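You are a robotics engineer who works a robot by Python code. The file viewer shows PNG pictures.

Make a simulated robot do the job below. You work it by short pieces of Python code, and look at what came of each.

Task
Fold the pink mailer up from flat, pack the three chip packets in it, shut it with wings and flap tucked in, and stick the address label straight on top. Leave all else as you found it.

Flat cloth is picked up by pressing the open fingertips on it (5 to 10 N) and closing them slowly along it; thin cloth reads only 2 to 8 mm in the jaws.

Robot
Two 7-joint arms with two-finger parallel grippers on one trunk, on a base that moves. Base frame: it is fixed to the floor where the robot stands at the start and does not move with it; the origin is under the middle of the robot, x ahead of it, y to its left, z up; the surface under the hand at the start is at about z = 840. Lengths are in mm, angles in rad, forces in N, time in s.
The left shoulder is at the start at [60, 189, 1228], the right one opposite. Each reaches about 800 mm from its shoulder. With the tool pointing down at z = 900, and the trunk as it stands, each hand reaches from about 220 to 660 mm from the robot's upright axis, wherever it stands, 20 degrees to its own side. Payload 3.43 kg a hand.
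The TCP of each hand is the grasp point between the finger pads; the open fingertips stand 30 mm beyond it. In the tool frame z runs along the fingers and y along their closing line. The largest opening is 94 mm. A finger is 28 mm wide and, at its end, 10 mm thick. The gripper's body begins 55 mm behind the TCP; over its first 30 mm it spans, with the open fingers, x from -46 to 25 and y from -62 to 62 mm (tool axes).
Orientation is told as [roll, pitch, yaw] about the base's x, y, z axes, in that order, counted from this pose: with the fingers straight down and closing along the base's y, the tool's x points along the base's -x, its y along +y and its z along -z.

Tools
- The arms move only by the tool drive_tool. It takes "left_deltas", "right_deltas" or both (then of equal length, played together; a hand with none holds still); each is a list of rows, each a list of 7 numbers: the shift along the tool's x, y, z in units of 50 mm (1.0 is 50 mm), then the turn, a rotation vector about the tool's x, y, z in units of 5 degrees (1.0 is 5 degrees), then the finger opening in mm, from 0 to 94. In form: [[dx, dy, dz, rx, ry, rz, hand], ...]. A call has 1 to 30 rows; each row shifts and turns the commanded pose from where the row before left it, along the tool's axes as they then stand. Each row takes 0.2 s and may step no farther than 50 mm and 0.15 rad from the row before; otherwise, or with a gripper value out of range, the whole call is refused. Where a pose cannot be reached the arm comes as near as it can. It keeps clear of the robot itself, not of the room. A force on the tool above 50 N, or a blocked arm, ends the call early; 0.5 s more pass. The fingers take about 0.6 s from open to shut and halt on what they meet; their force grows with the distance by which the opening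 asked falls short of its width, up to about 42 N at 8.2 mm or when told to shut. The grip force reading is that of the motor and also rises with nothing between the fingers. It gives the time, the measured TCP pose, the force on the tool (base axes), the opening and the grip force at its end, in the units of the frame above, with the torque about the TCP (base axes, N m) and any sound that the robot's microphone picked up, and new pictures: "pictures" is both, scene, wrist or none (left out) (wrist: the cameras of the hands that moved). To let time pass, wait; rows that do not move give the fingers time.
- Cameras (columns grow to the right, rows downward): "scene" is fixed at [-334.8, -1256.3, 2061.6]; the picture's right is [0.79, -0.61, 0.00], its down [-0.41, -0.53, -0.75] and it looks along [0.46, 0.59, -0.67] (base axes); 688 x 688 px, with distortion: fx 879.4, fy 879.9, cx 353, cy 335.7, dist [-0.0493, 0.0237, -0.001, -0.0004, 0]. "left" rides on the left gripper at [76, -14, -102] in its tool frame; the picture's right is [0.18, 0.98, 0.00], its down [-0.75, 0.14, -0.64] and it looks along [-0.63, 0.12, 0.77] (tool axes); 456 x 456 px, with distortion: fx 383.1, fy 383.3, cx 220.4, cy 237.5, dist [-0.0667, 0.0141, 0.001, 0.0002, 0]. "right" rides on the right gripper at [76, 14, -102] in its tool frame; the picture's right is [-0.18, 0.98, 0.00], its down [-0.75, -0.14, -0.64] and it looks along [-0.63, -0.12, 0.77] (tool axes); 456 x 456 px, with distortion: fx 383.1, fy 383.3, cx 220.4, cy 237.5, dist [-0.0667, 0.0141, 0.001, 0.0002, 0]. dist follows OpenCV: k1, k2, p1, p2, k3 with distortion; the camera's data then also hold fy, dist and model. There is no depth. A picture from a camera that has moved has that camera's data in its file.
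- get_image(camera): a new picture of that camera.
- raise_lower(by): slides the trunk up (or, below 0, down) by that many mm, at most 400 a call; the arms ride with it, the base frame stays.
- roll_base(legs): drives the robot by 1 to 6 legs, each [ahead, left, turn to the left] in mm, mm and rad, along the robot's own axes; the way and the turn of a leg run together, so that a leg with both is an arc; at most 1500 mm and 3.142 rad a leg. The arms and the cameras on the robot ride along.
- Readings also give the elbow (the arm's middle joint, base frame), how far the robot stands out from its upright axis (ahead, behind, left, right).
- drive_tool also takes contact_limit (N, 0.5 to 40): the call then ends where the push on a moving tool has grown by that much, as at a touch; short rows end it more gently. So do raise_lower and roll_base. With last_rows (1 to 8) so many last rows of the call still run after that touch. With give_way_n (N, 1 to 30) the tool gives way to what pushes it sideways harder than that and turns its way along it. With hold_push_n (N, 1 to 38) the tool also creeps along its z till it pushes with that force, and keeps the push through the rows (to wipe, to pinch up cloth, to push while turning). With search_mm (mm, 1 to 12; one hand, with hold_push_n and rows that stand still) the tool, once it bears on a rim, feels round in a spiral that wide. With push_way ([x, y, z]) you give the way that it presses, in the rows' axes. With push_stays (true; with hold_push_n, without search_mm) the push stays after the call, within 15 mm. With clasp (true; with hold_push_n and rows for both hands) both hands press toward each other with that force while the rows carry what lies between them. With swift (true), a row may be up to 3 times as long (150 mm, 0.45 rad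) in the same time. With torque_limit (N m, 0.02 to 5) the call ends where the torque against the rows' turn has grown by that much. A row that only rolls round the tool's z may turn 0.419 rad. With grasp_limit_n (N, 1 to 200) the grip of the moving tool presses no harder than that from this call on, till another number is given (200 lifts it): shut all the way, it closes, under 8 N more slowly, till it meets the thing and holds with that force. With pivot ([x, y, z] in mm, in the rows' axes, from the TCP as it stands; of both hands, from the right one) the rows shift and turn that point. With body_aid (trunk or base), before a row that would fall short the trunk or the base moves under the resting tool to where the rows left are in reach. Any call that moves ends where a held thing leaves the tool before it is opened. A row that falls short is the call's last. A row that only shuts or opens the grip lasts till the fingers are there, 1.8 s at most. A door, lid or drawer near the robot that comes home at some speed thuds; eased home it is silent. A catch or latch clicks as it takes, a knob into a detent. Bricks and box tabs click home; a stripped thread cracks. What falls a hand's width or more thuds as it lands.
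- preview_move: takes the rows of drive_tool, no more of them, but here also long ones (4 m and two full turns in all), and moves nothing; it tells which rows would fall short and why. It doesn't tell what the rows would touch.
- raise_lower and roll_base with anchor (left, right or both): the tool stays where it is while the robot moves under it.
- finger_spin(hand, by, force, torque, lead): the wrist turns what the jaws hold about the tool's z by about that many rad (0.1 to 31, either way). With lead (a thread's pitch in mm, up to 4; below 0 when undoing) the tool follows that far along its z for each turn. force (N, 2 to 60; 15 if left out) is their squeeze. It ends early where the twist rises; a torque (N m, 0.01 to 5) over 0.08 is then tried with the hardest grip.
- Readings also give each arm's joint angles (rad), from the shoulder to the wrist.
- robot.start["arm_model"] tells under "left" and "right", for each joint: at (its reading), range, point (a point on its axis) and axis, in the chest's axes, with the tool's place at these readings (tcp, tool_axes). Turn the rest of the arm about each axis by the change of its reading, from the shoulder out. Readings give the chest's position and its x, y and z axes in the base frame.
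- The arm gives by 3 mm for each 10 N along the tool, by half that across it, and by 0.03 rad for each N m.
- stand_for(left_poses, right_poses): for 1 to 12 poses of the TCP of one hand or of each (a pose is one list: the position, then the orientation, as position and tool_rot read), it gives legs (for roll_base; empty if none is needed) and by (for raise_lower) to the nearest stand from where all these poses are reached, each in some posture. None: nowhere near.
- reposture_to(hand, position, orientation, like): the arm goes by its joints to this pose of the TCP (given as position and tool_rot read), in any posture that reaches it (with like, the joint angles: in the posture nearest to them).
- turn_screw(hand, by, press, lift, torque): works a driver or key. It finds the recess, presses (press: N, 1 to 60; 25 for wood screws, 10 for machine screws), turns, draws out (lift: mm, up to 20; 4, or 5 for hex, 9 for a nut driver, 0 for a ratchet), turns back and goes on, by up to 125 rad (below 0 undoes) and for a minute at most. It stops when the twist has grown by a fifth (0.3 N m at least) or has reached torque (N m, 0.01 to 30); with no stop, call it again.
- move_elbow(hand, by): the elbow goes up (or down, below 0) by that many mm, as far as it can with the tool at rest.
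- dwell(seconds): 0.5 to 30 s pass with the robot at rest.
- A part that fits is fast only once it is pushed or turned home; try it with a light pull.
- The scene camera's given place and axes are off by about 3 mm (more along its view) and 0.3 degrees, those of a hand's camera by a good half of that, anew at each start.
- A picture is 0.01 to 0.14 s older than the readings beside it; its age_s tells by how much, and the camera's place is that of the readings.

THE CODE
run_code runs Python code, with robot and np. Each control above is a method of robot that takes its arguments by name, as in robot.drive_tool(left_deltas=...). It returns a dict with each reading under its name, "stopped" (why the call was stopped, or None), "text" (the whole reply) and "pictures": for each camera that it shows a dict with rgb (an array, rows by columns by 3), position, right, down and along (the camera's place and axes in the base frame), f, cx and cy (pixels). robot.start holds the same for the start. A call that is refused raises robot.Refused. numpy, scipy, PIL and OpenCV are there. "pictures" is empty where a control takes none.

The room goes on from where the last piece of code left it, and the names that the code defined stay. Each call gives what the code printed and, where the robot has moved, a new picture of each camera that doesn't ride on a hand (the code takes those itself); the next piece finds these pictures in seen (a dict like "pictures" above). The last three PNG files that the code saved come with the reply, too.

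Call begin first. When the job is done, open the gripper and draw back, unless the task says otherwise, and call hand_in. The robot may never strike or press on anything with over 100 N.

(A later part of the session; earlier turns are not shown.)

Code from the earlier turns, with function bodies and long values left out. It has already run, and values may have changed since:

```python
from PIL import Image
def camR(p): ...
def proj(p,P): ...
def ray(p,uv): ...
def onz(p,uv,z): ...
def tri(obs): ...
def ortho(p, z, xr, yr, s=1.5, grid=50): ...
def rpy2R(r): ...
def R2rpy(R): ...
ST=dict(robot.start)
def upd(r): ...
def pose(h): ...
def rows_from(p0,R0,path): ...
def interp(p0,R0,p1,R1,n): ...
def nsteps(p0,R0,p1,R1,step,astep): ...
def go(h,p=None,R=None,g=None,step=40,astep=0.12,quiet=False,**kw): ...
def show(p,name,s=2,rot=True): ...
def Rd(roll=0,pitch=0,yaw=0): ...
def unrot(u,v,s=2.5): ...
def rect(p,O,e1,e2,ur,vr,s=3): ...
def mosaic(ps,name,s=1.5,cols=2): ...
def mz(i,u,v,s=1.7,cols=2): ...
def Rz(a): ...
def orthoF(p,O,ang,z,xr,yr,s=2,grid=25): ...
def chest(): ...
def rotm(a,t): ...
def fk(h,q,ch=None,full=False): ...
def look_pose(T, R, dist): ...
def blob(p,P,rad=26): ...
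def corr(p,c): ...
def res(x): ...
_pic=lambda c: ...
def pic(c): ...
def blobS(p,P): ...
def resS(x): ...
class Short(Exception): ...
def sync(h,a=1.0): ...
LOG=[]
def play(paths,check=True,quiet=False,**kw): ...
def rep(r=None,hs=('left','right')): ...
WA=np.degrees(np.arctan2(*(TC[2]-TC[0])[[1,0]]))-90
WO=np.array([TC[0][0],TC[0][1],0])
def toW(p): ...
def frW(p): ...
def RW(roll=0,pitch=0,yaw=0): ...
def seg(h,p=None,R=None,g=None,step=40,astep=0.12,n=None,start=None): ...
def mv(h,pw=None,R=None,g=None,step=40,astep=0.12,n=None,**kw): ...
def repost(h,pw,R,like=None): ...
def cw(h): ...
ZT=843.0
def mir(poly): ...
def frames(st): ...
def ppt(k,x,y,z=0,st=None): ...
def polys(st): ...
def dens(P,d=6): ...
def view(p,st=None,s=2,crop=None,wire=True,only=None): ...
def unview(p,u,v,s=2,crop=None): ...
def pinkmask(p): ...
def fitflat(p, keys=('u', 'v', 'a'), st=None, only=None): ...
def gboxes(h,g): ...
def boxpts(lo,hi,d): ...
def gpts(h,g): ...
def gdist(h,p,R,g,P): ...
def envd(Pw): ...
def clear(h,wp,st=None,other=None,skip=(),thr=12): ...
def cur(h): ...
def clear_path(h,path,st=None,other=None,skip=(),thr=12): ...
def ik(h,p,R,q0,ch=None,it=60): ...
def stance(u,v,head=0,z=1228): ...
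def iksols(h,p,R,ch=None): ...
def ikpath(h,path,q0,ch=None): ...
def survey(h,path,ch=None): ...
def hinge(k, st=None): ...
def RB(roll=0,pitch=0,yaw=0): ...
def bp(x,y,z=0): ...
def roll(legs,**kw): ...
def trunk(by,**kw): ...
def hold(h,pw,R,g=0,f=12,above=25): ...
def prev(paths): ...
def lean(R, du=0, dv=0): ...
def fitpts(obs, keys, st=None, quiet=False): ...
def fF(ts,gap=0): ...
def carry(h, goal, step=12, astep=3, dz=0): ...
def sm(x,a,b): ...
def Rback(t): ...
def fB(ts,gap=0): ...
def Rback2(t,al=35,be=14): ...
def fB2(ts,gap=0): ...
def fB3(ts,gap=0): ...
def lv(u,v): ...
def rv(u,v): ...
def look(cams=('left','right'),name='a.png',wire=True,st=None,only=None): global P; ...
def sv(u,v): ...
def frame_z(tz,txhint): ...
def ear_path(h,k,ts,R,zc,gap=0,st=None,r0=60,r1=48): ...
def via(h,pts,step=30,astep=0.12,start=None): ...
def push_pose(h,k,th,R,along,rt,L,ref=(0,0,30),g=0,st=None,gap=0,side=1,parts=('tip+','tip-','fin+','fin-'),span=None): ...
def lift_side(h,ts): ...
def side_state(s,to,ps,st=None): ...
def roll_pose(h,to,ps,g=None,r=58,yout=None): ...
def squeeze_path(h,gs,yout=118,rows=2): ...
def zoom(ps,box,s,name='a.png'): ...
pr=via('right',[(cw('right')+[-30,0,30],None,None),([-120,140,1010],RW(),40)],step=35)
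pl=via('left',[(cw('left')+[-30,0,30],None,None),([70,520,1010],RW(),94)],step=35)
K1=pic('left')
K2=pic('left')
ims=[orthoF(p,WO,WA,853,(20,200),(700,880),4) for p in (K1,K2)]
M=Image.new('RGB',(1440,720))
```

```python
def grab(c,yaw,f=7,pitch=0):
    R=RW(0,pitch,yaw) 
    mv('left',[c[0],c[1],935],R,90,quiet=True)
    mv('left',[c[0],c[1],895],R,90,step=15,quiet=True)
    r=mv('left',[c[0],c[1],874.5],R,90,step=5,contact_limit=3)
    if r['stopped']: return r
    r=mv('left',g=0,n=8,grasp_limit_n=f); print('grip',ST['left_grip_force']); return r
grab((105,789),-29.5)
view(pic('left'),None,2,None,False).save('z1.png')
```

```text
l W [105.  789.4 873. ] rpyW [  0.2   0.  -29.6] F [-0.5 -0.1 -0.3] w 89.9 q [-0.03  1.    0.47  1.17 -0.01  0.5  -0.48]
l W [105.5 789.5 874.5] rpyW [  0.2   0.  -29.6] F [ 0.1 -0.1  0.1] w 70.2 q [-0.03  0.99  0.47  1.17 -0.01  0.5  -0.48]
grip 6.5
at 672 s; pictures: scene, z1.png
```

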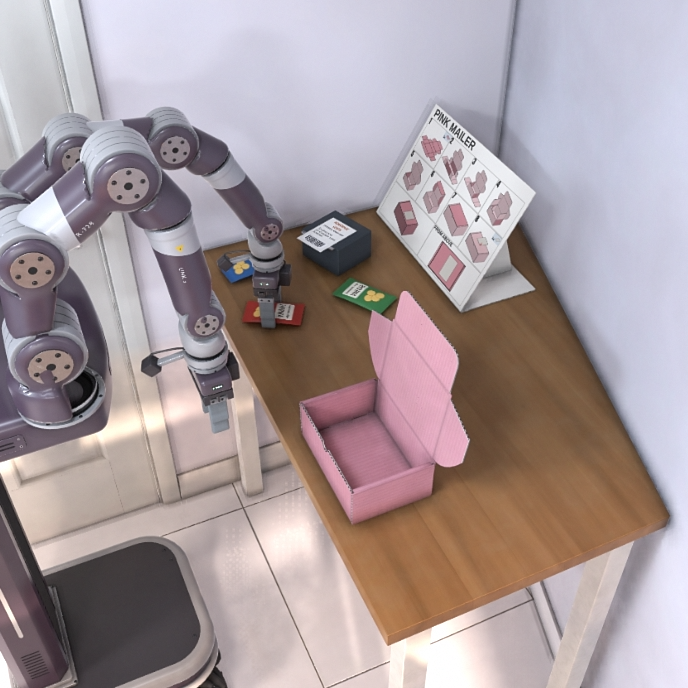

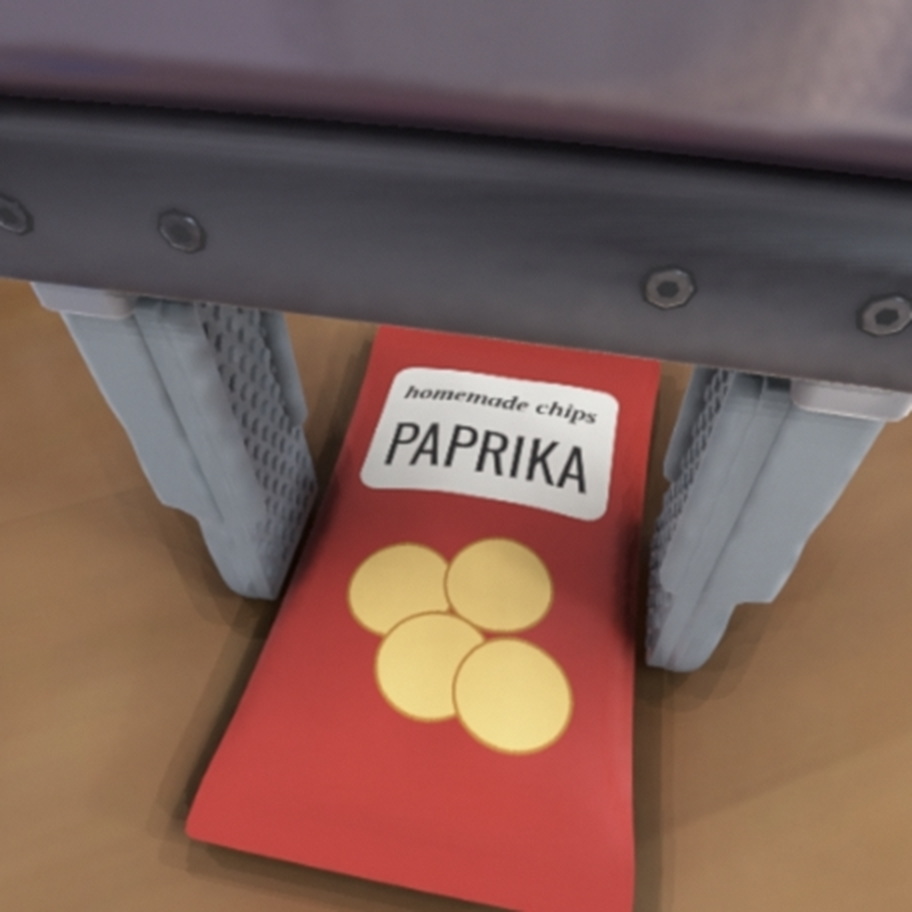

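```python
mv('left',[105,789,915],step=10,quiet=True)
mv('left',[80,760,990],RW(),step=25)
roll([[10,-270,0]])
pl=via('left',[(bp(-10,-44,147),RB(),None),(bp(7,-44,140),RB(),None)],step=25)
print(clear_path('left',[(a,b,70) for a,b,c in pl],other=cur('right')))
play({'left':pl})
look(('left',))
```

```text
l W [ 77.5 761.  991.7] rpyW [ 0.1 -0.2  0.2] F [ 0.1 -0.3 -0.3] w 70.2 q [-0.1   0.62  0.49  1.44 -0.    0.59  0.1 ]
robot W [-398.34  339.63] head 0.3 None
{}
l W [120.8 292.8 983.8] rpyW [ 0.1 -0.1  0. ] F [-0.5  1.3 -0.7] w 70.2 q [-0.48  0.95  0.3   1.04 -0.    0.85  0.48]
at 680 s; pictures: scene, a.png, w_a.png
```

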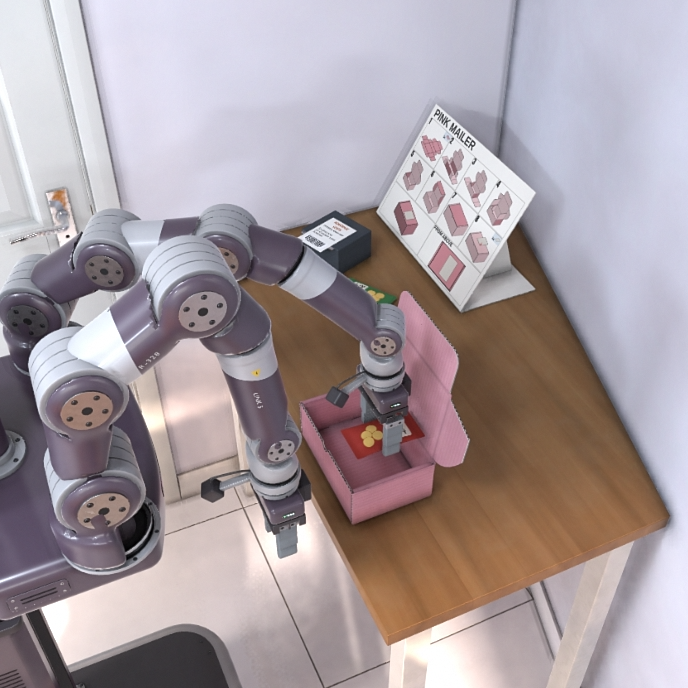

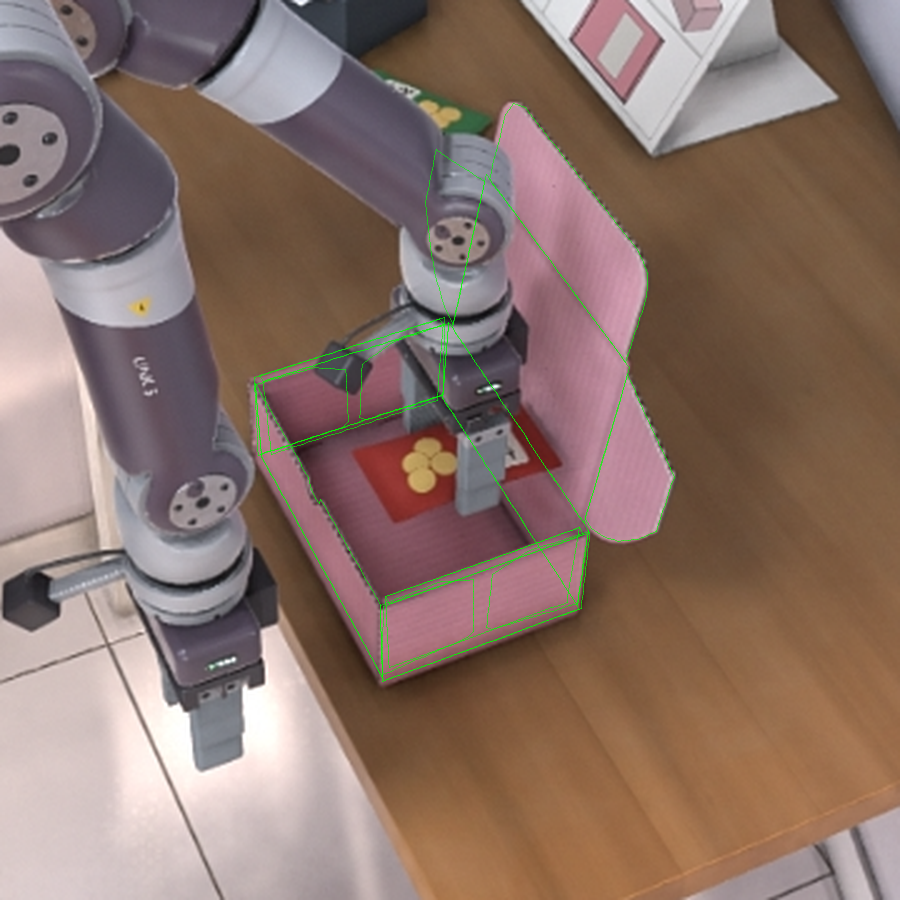

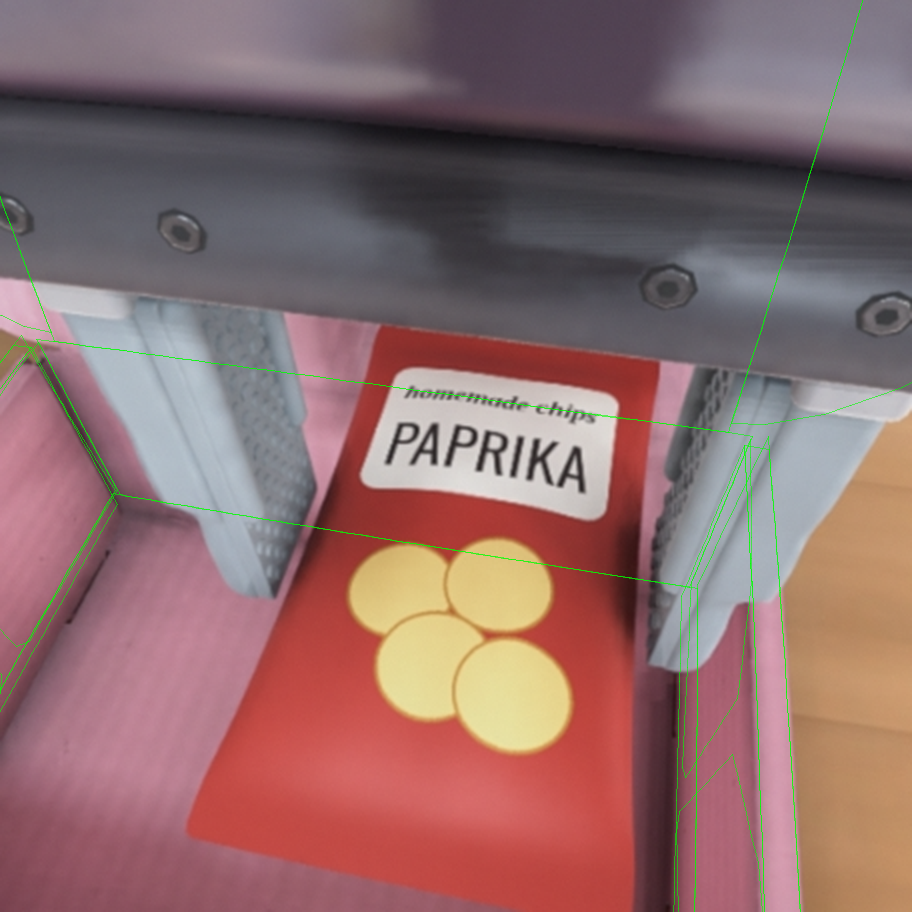

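```python
def put(x,y,z,g=78,zpre=22):
    mv('left',bp(x,y,125),RB(),quiet=True)
    r=mv('left',bp(x,y,z+zpre),step=8,contact_limit=3,quiet=True)
    if r['stopped']: rep(r,('left',)); return r
    r=mv('left',bp(x,y,z),step=3,contact_limit=2)
    mv('left',g=g,n=4,quiet=True)
    r=mv('left',bp(x,y,150),step=15)
put(4,-43,33)
look(('left',))
```

```text
l W [119.  289.5 877. ] rpyW [ 0.1 -0.2  0. ] F [0.2 0.4 0.6] w 70.2 q [-0.48  1.22  0.3   0.88 -0.    0.74  0.48]
  > stopped in row 8 (left hand): the force on the tool changed by as much as was asked; the commanded pose now lies on the row's line, as far along as the tool got
l W [118.8 292.3 993.8] rpyW [ 0.1 -0.1  0. ] F [-0.   0.2 -0.1] w 78.4 q [-0.48  0.92  0.3   1.06 -0.    0.86  0.48]
at 689 s; pictures: scene, a.png, w_a.png
```

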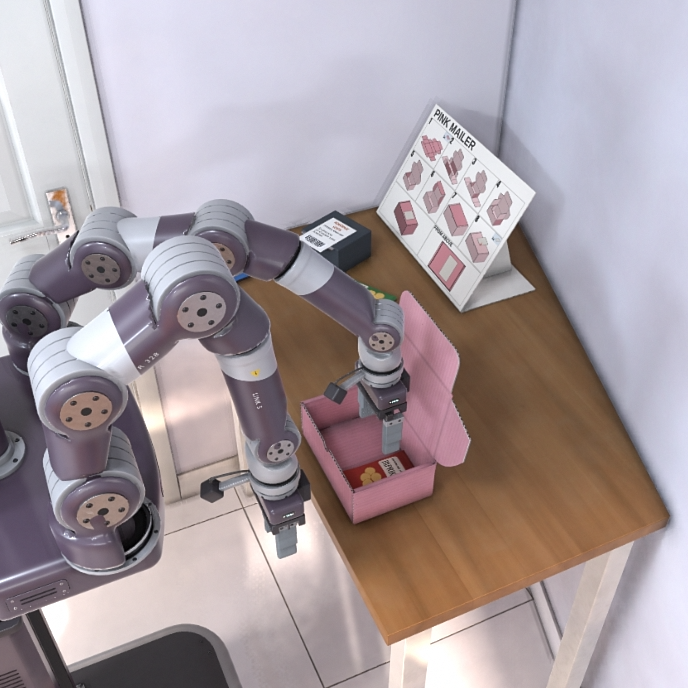

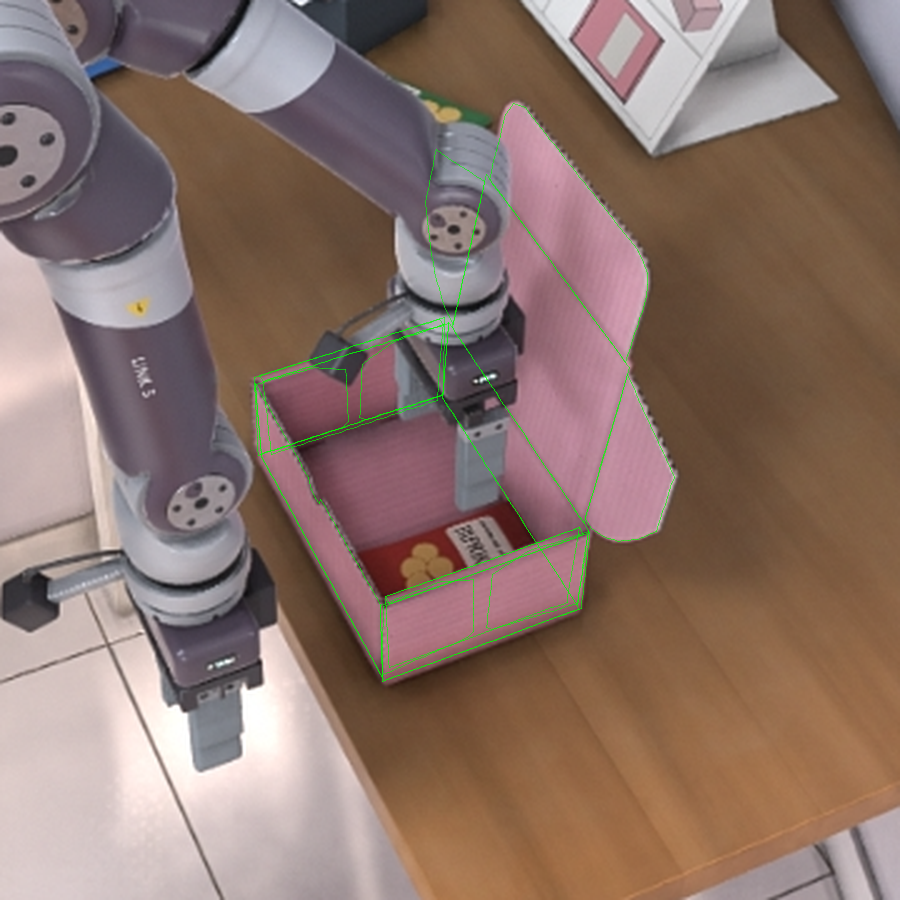

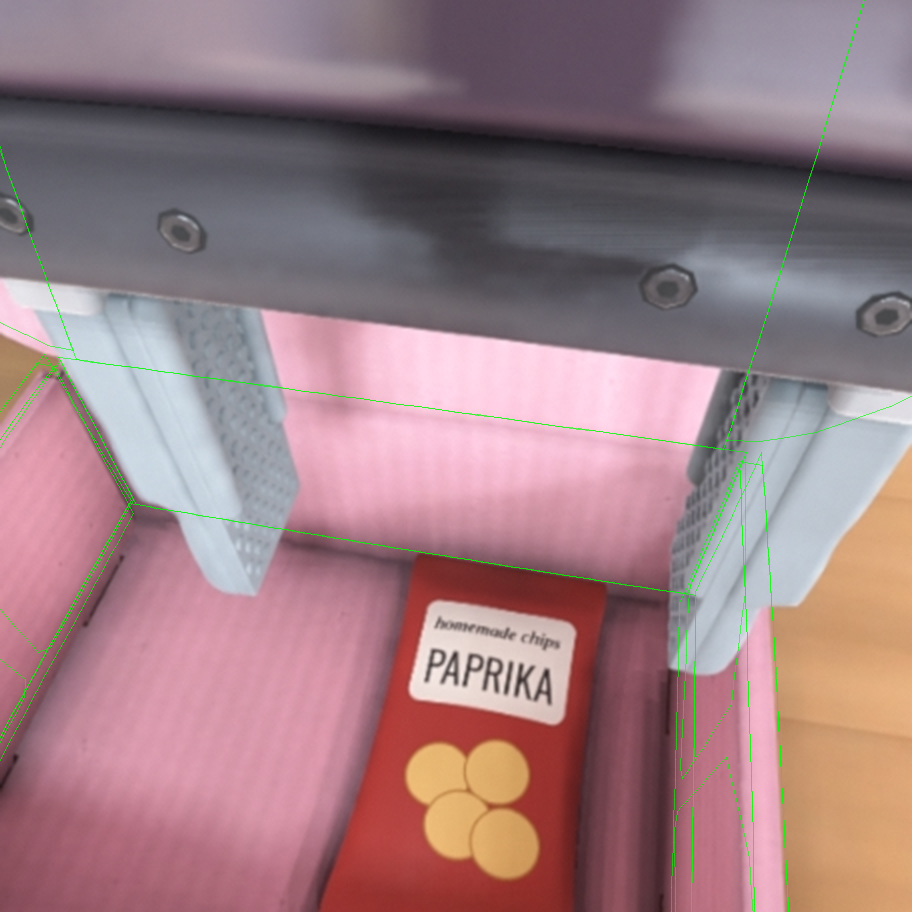

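```python
pl=via('left',[(bp(-40,0,160),RB(),None),([60,520,1000],RW(),90)],step=35)
play({'left':pl},quiet=True)
roll([[0,340,0]])
mv('left',[85,962,990],RW(0,0,4),94)
K3=pic('left')
view(K3,None,2,None,False).save('z1.png')
orthoF(K3,WO,WA,853,(20,220),(870,1050),4).save('z2.png')
```

```text
robot W [-403.13  677.57] head 0.8 None
l W [ 85.1 960.4 986.5] rpyW [-0.1  0.   3.9] F [-0.6  0.7 -0.1] w 94.1 q [ 0.2   0.65  0.49  1.39  0.01  0.61 -0.15]
at 695 s; pictures: scene, z1.png, z2.png
```

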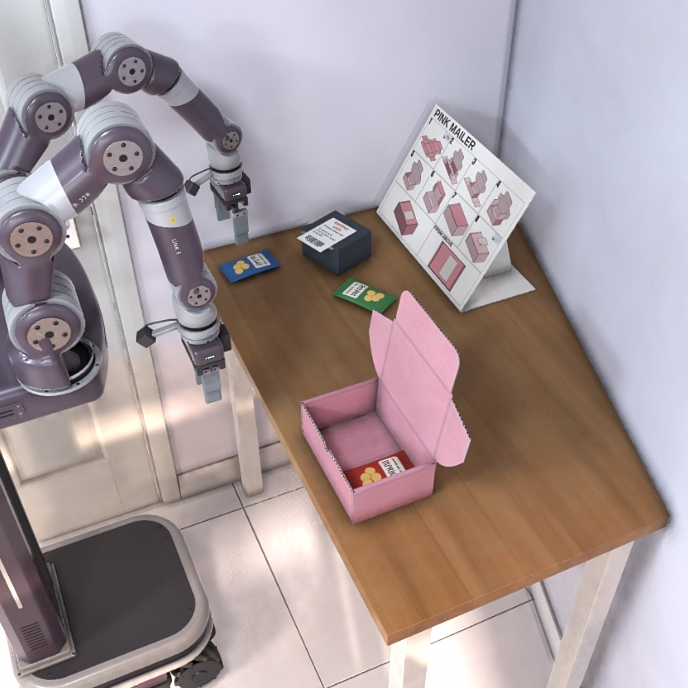

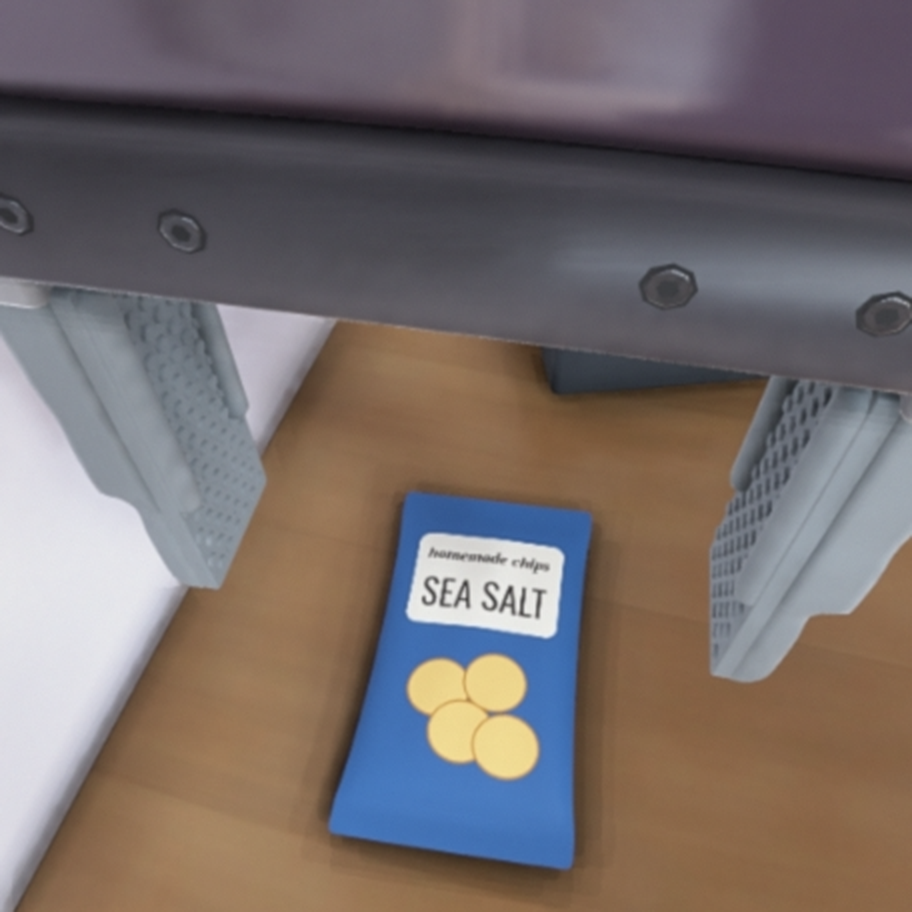

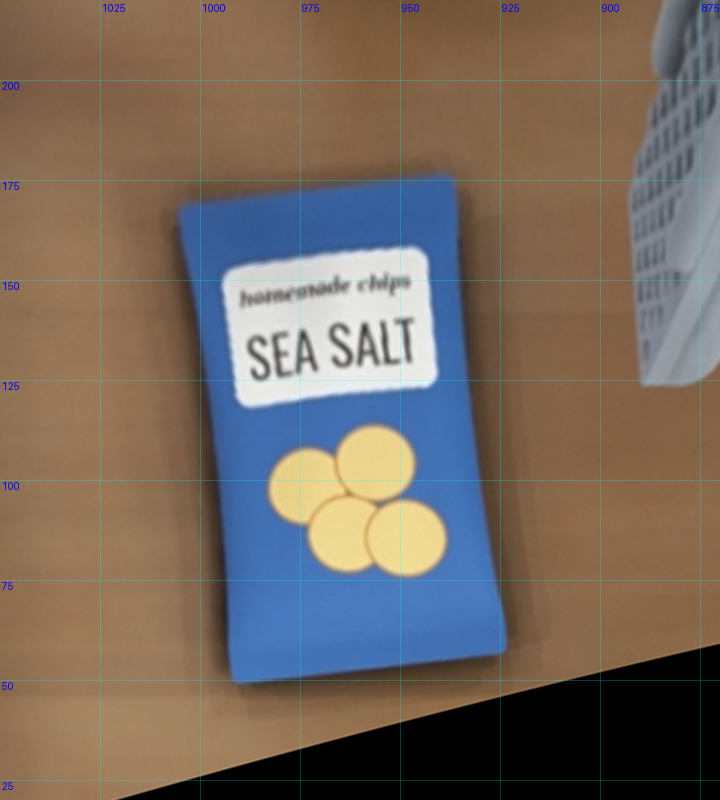

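```python
grab((113,964.3),6.4)
view(pic('left'),None,2,None,False).save('z1.png')
assert 66<ST['left_width']<73
mv('left',[113,964,915],step=10,quiet=True)
mv('left',[80,830,990],RW(),step=25)
roll([[0,-340,0]])
pl=via('left',[(bp(-10,45,147),RB(),None),(bp(4,45,140),RB(),None)],step=25)
print(clear_path('left',[(a,b,70) for a,b,c in pl],other=cur('right')))
play({'left':pl})
look(('left',))
```

```text
l W [114.6 964.5 875.9] rpyW [-0.1 -0.2  6.3] F [-0.   0.1 -0.4] w 89.3 q [ 0.2   1.02  0.46  1.11  0.    0.55 -0.1 ]
l W [114.5 965.8 876.5] rpyW [0.1 0.5 6.5] F [-0.9 -0.3  0. ] w 70.5 q [ 0.2   1.03  0.45  1.11 -0.    0.56 -0.09]
grip 6.0
l W [ 79.9 829.3 989.5] rpyW [-0.1 -0.2 -0. ] F [ 0.3 -0.1 -0.4] w 70.5 q [-0.1   0.6   0.52  1.45  0.    0.58  0.09]
robot W [-402.72  343.72] head 0.4 None
{}
l W [117.5 380.6 984. ] rpyW [ 0.1 -0.1 -0.4] F [ 0.6 -0.4  0.7] w 70.5 q [-0.33  0.8   0.4   1.2  -0.    0.73  0.33]
at 710 s; pictures: scene, z1.png, a.png, w_a.png
```

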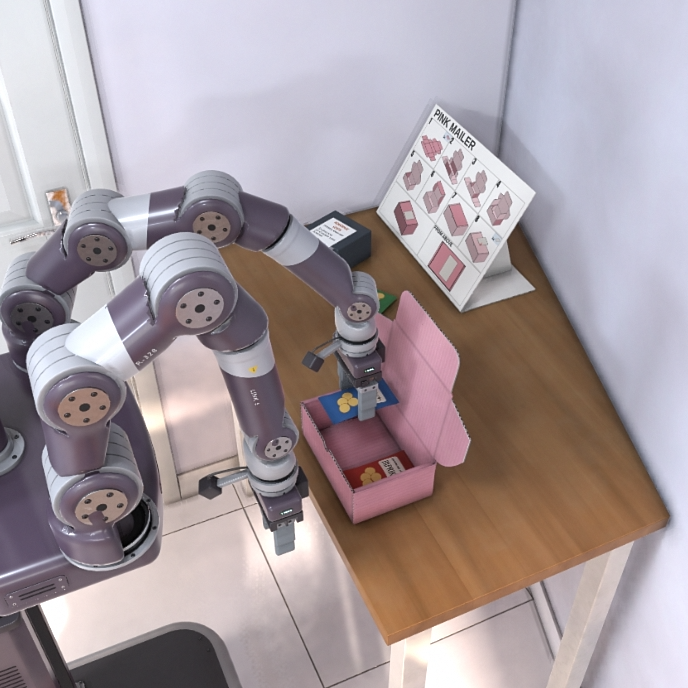

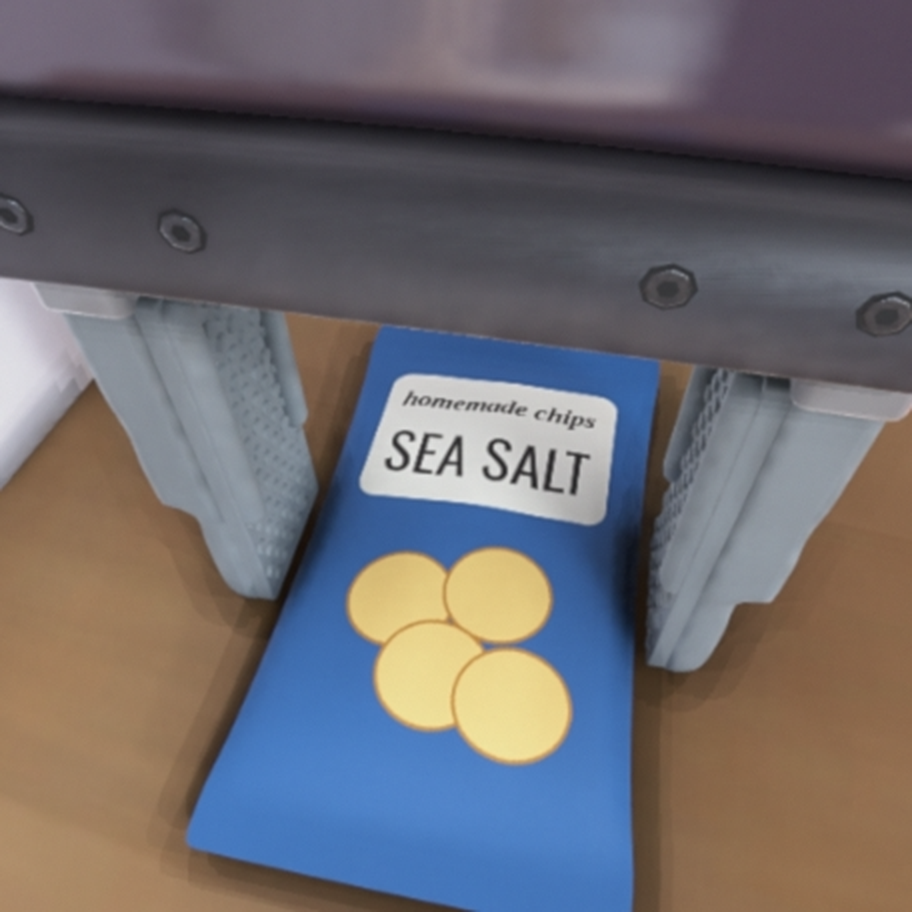

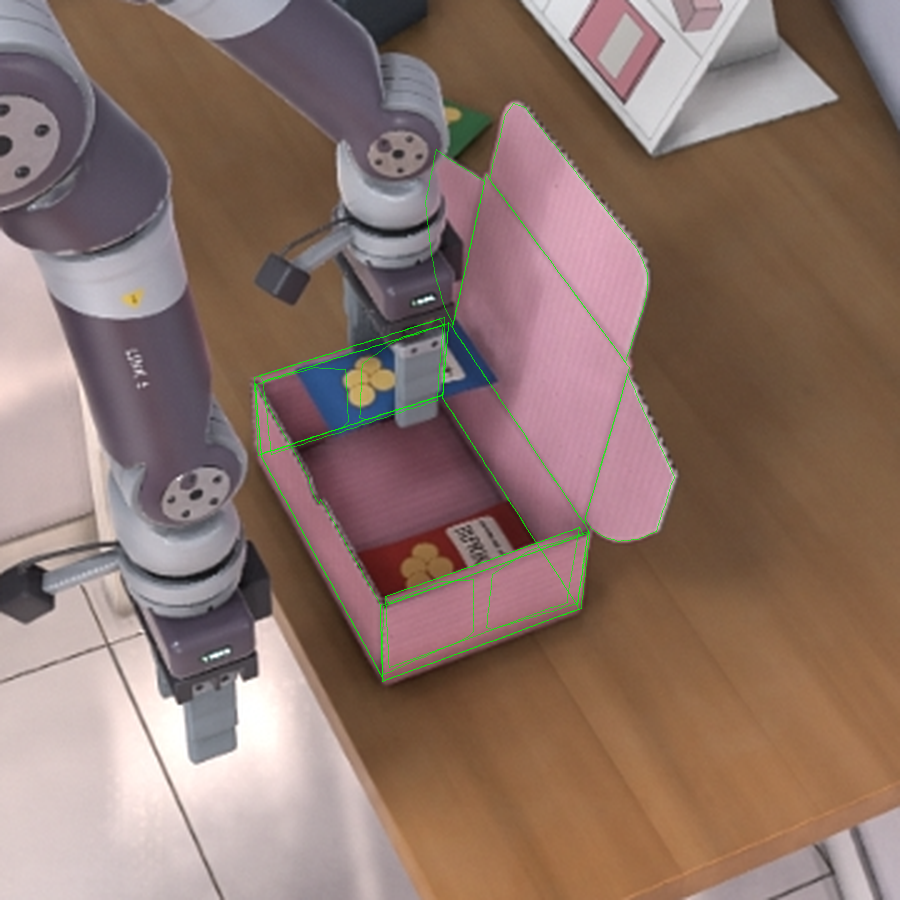

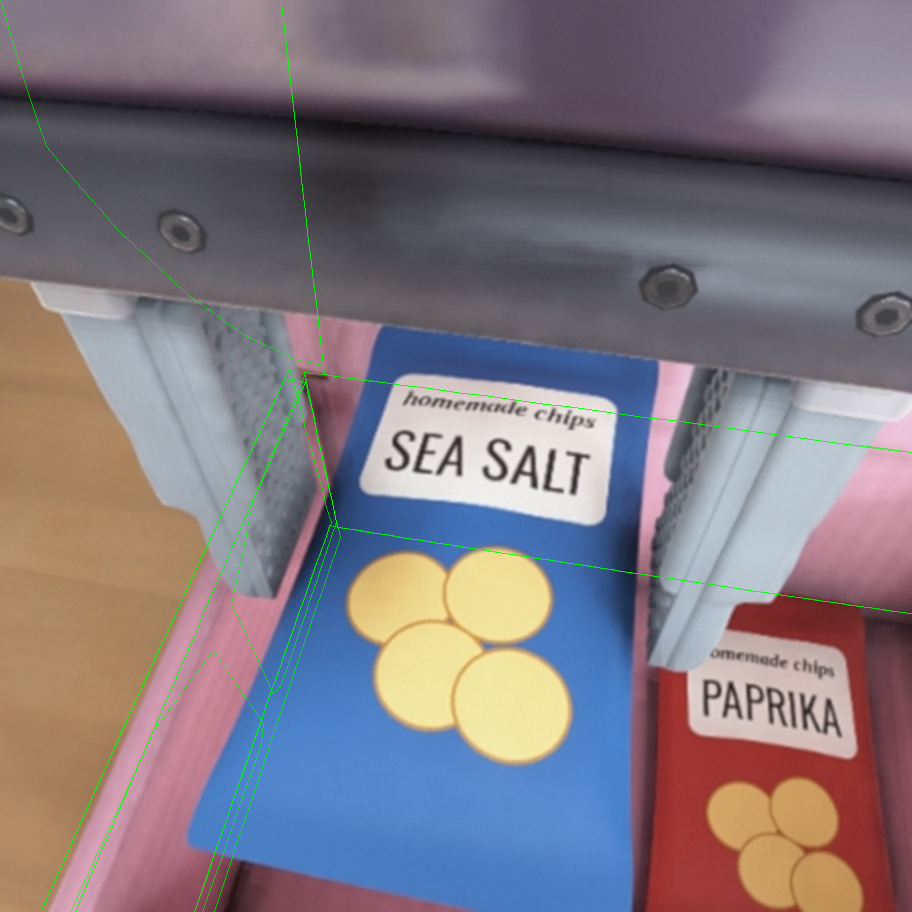

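```python
put(6,44,35,g=77)
K=pic('left'); view(K,None,2,None,False).save('z0.png')
pl=via('left',[(bp(-40,60,160),RB(),None),([60,520,1000],RW(),90)],step=35)
play({'left':pl},quiet=True)
roll([[0,240,0],[110,0,0]])
print(ST['stands out'])
pl=via('left',[([230,790,1000],RW(0,-4,-30),94),([265,785,975],RW(0,-4,-58),94)],step=35)
prev({'left':pl})
```

```text
l W [121.2 377.9 878.2] rpyW [ 0.2 -0.1  0.2] F [ 0.2  0.9 -0.6] w 70.5 q [-0.33  1.08  0.41  1.03 -0.    0.62  0.34]
  > stopped in row 8 (left hand): the force on the tool changed by as much as was asked; the commanded pose now lies on the row's line, as far along as the tool got
l W [120.6 378.7 992.8] rpyW [ 0.2 -0.1  0.2] F [-0.8 -0.3  0.7] w 77.4 q [-0.33  0.8   0.39  1.19 -0.    0.76  0.33]
robot W [-288.49  583.55] head 0.3 None
[506.0, 253.0, 258.0, 265.0]
every row is in reach
at 725 s; pictures: scene, z0.png
```

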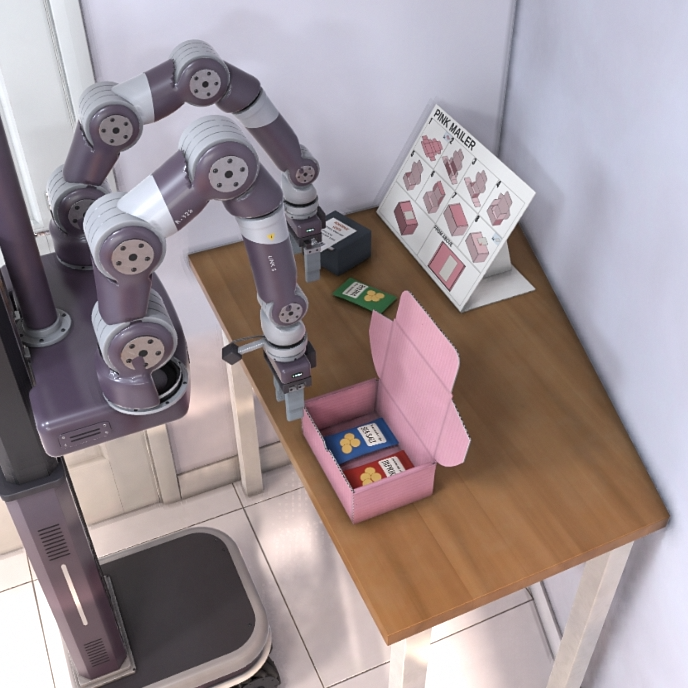

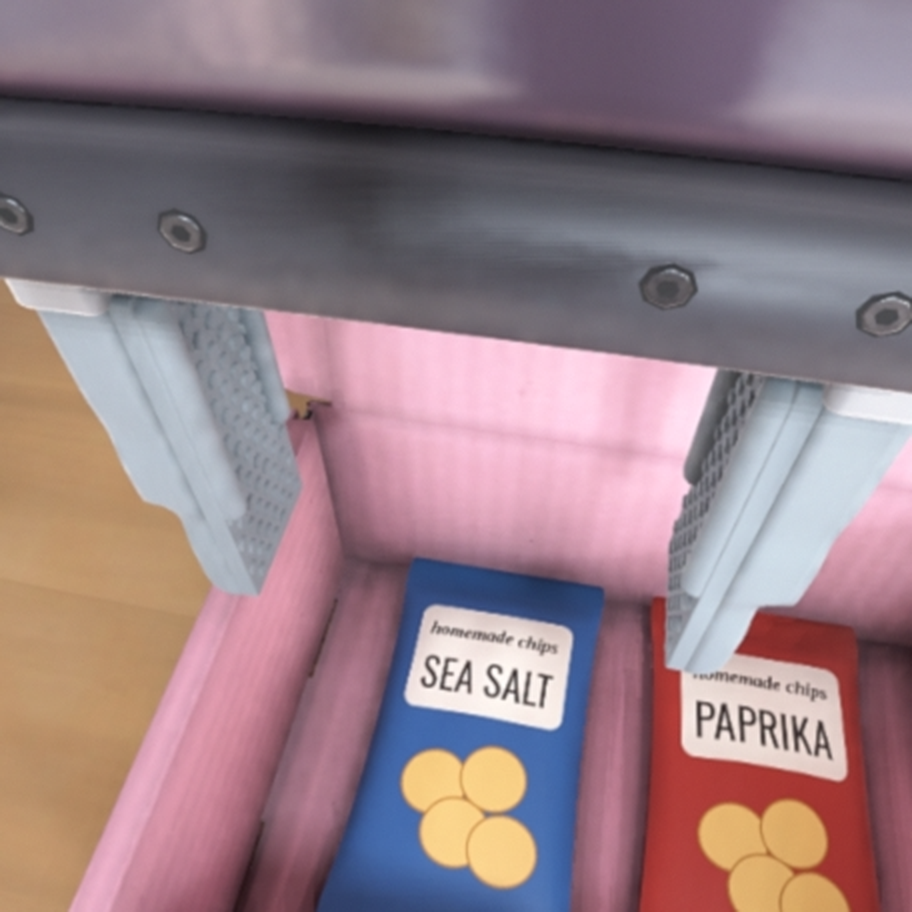

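```python
play({'left':pl})
K4=pic('left')
view(K4,None,2,None,False).save('z1.png')
orthoF(K4,WO,WA,853,(220,400),(670,870),4).save('z2.png')
```

```text
l W [266.  785.5 975.2] rpyW [ -0.3  -3.7 -58.4] F [-0.9  0.7  0.3] w 94.0 q [ 0.04  0.83  0.41  1.16  0.09  0.72 -1.13]
at 728 s; pictures: scene, z1.png, z2.png
```

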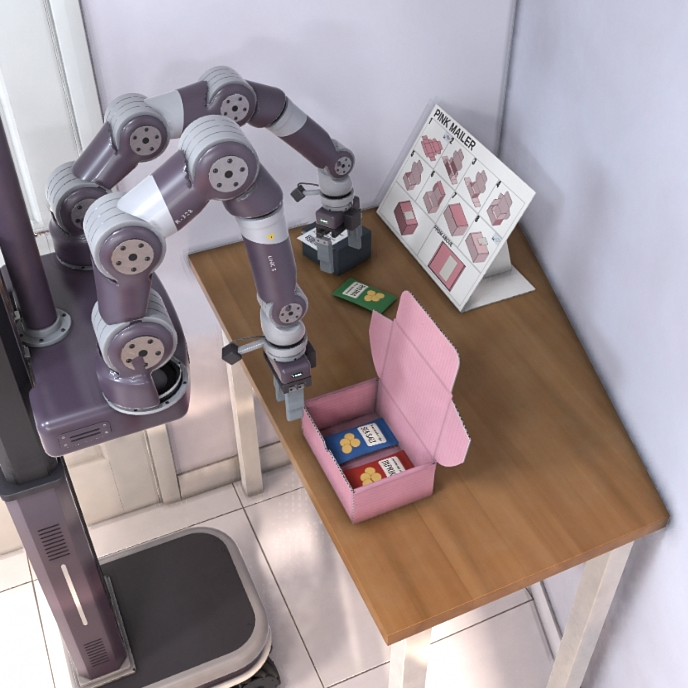

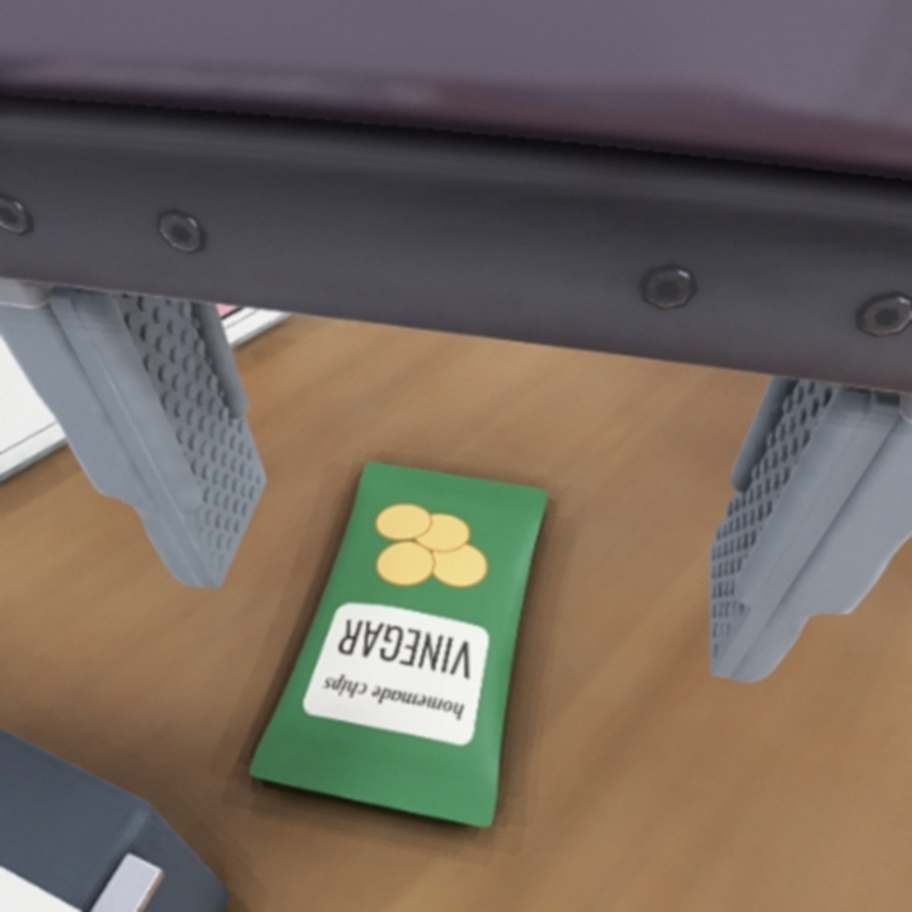

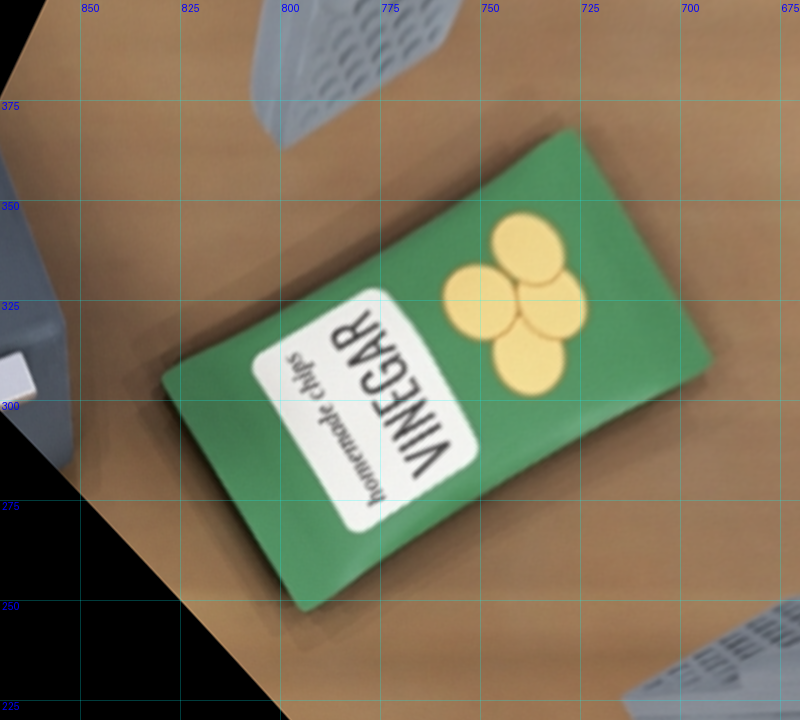

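```python
mv('left',[300,765,950],RW(0,0,-58.6),quiet=True)
grab((307.6,760.6),-58.6)
view(pic('left'),None,2,None,False).save('z1.png')
assert 66<ST['left_width']<73
mv('left',[307,760,915],step=10,quiet=True)
play({'left':via('left',[([280,750,975],RW(0,0,-50),None),([185,735,995],RW(),None)],step=25)})
roll([[-110,0,0],[0,-245,0]])
pl=via('left',[(bp(-10,0,150),RB(),None),(bp(5,0,140),RB(),None)],step=25)
print(clear_path('left',[(a,b,70) for a,b,c in pl],other=cur('right')))
play({'left':pl})
look(('left',))
```

```text
l W [306.6 758.7 874.3] rpyW [ -0.2   0.1 -58.5] F [ 0.7 -0.   0. ] w 89.7 q [-0.03  1.32  0.25  0.74  0.    0.83 -0.99]
l W [306.6 758.7 874.3] rpyW [  0.1   0.2 -58.6] F [-0.   0.2  0.4] w 70.4 q [-0.03  1.32  0.25  0.75 -0.    0.83 -0.99]
grip 6.7
l W [184.1 735.3 995.8] rpyW [-0.2 -0.3  0.2] F [ 0.1 -0.1 -0.9] w 70.4 q [-0.1   0.53  0.56  1.48  0.01  0.56  0.1 ]
robot W [-396.37  340.41] head 0.6 None
{}
l W [118.8 334.5 981.2] rpyW [0.1 0.1 0.1] F [ 0.1 -0.4 -0.5] w 70.4 q [-0.42  0.85  0.39  1.12  0.    0.78  0.41]
at 744 s; pictures: scene, z1.png, a.png, w_a.png
```

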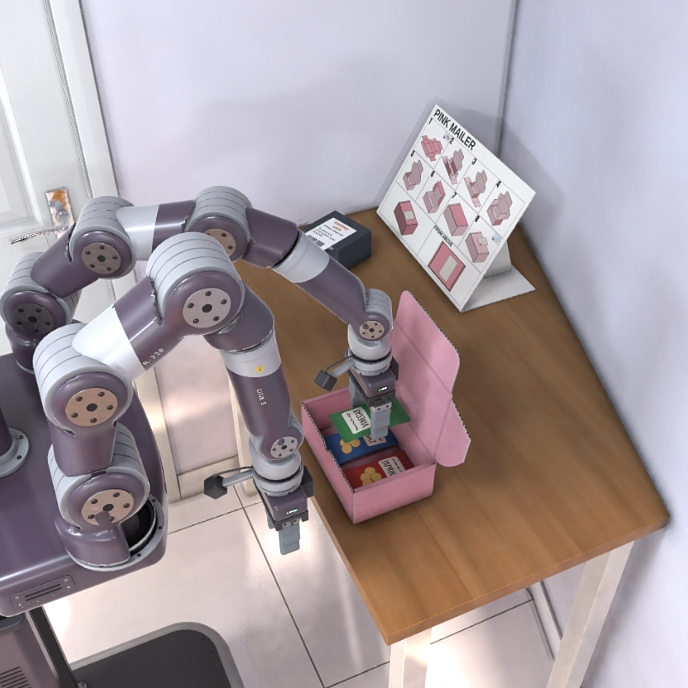

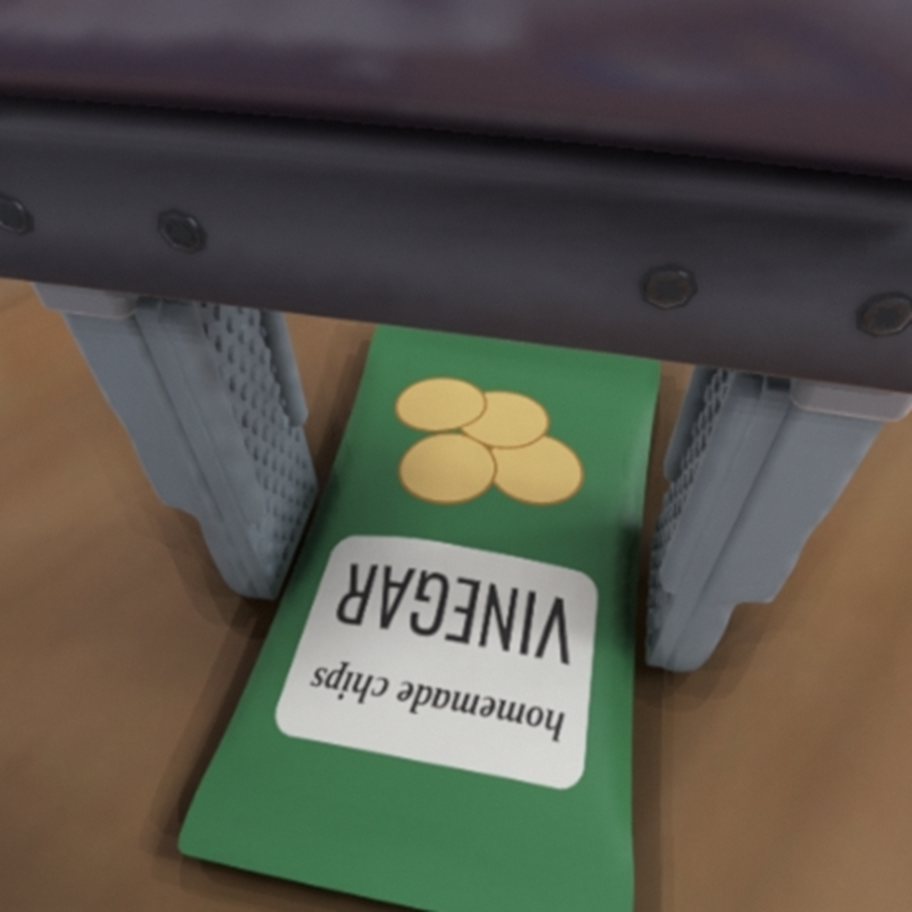

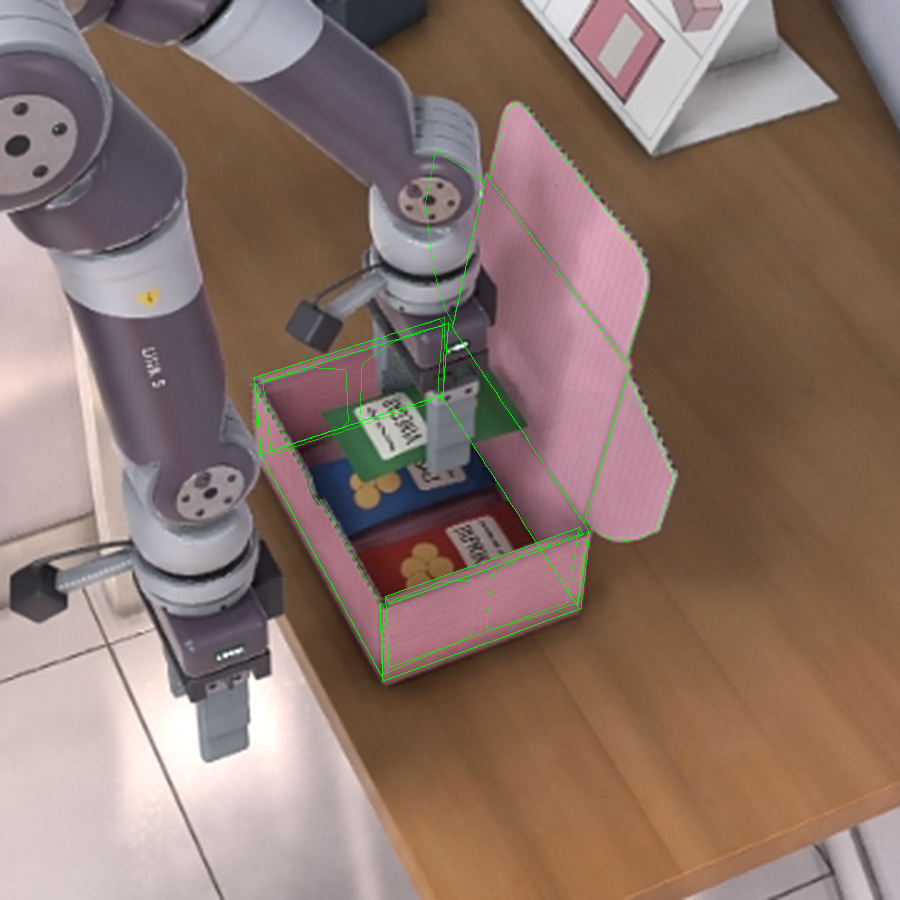

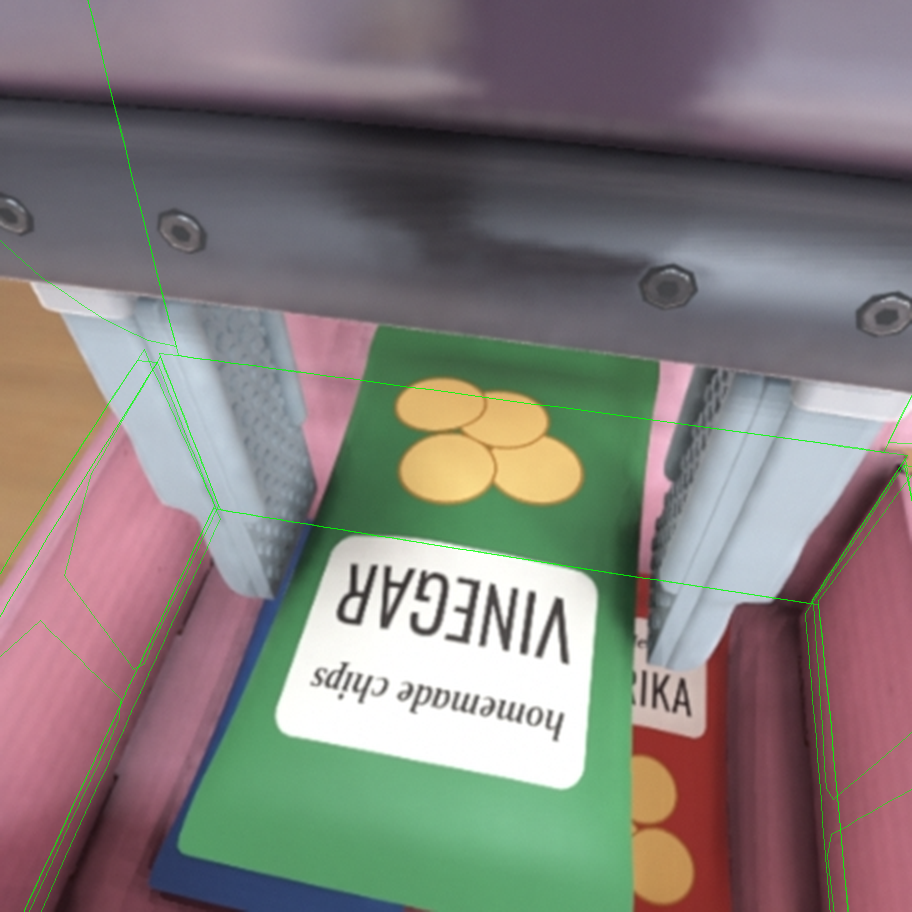

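```python
put(7,0,45,g=80,zpre=28)
mv('left',bp(-45,0,175),RB(),90,grasp_limit_n=200)
look(('left',))
```

```text
l W [122.2 333.7 888.5] rpyW [ 0.1  0.  -0.1] F [-0.6 -0.  -0.2] w 70.4 q [-0.42  1.09  0.4   0.98  0.    0.67  0.41]
  > stopped in row 10 (left hand): the force on the tool changed by as much as was asked; the commanded pose now lies on the row's line, as far along as the tool got
l W [121.6 333.8 993.6] rpyW [ 0.   0.1 -0.4] F [-0.4  0.1  0.1] w 80.2 q [-0.41  0.83  0.38  1.12  0.    0.81  0.4 ]
l W [  68.   337.3 1018.4] rpyW [-0.1 -0.3 -0. ] F [-0.7  0.  -0.2] w 90.2 q [-0.46  0.61  0.47  1.35 -0.    0.71  0.45]
at 754 s; pictures: scene, a.png, w_a.png
```

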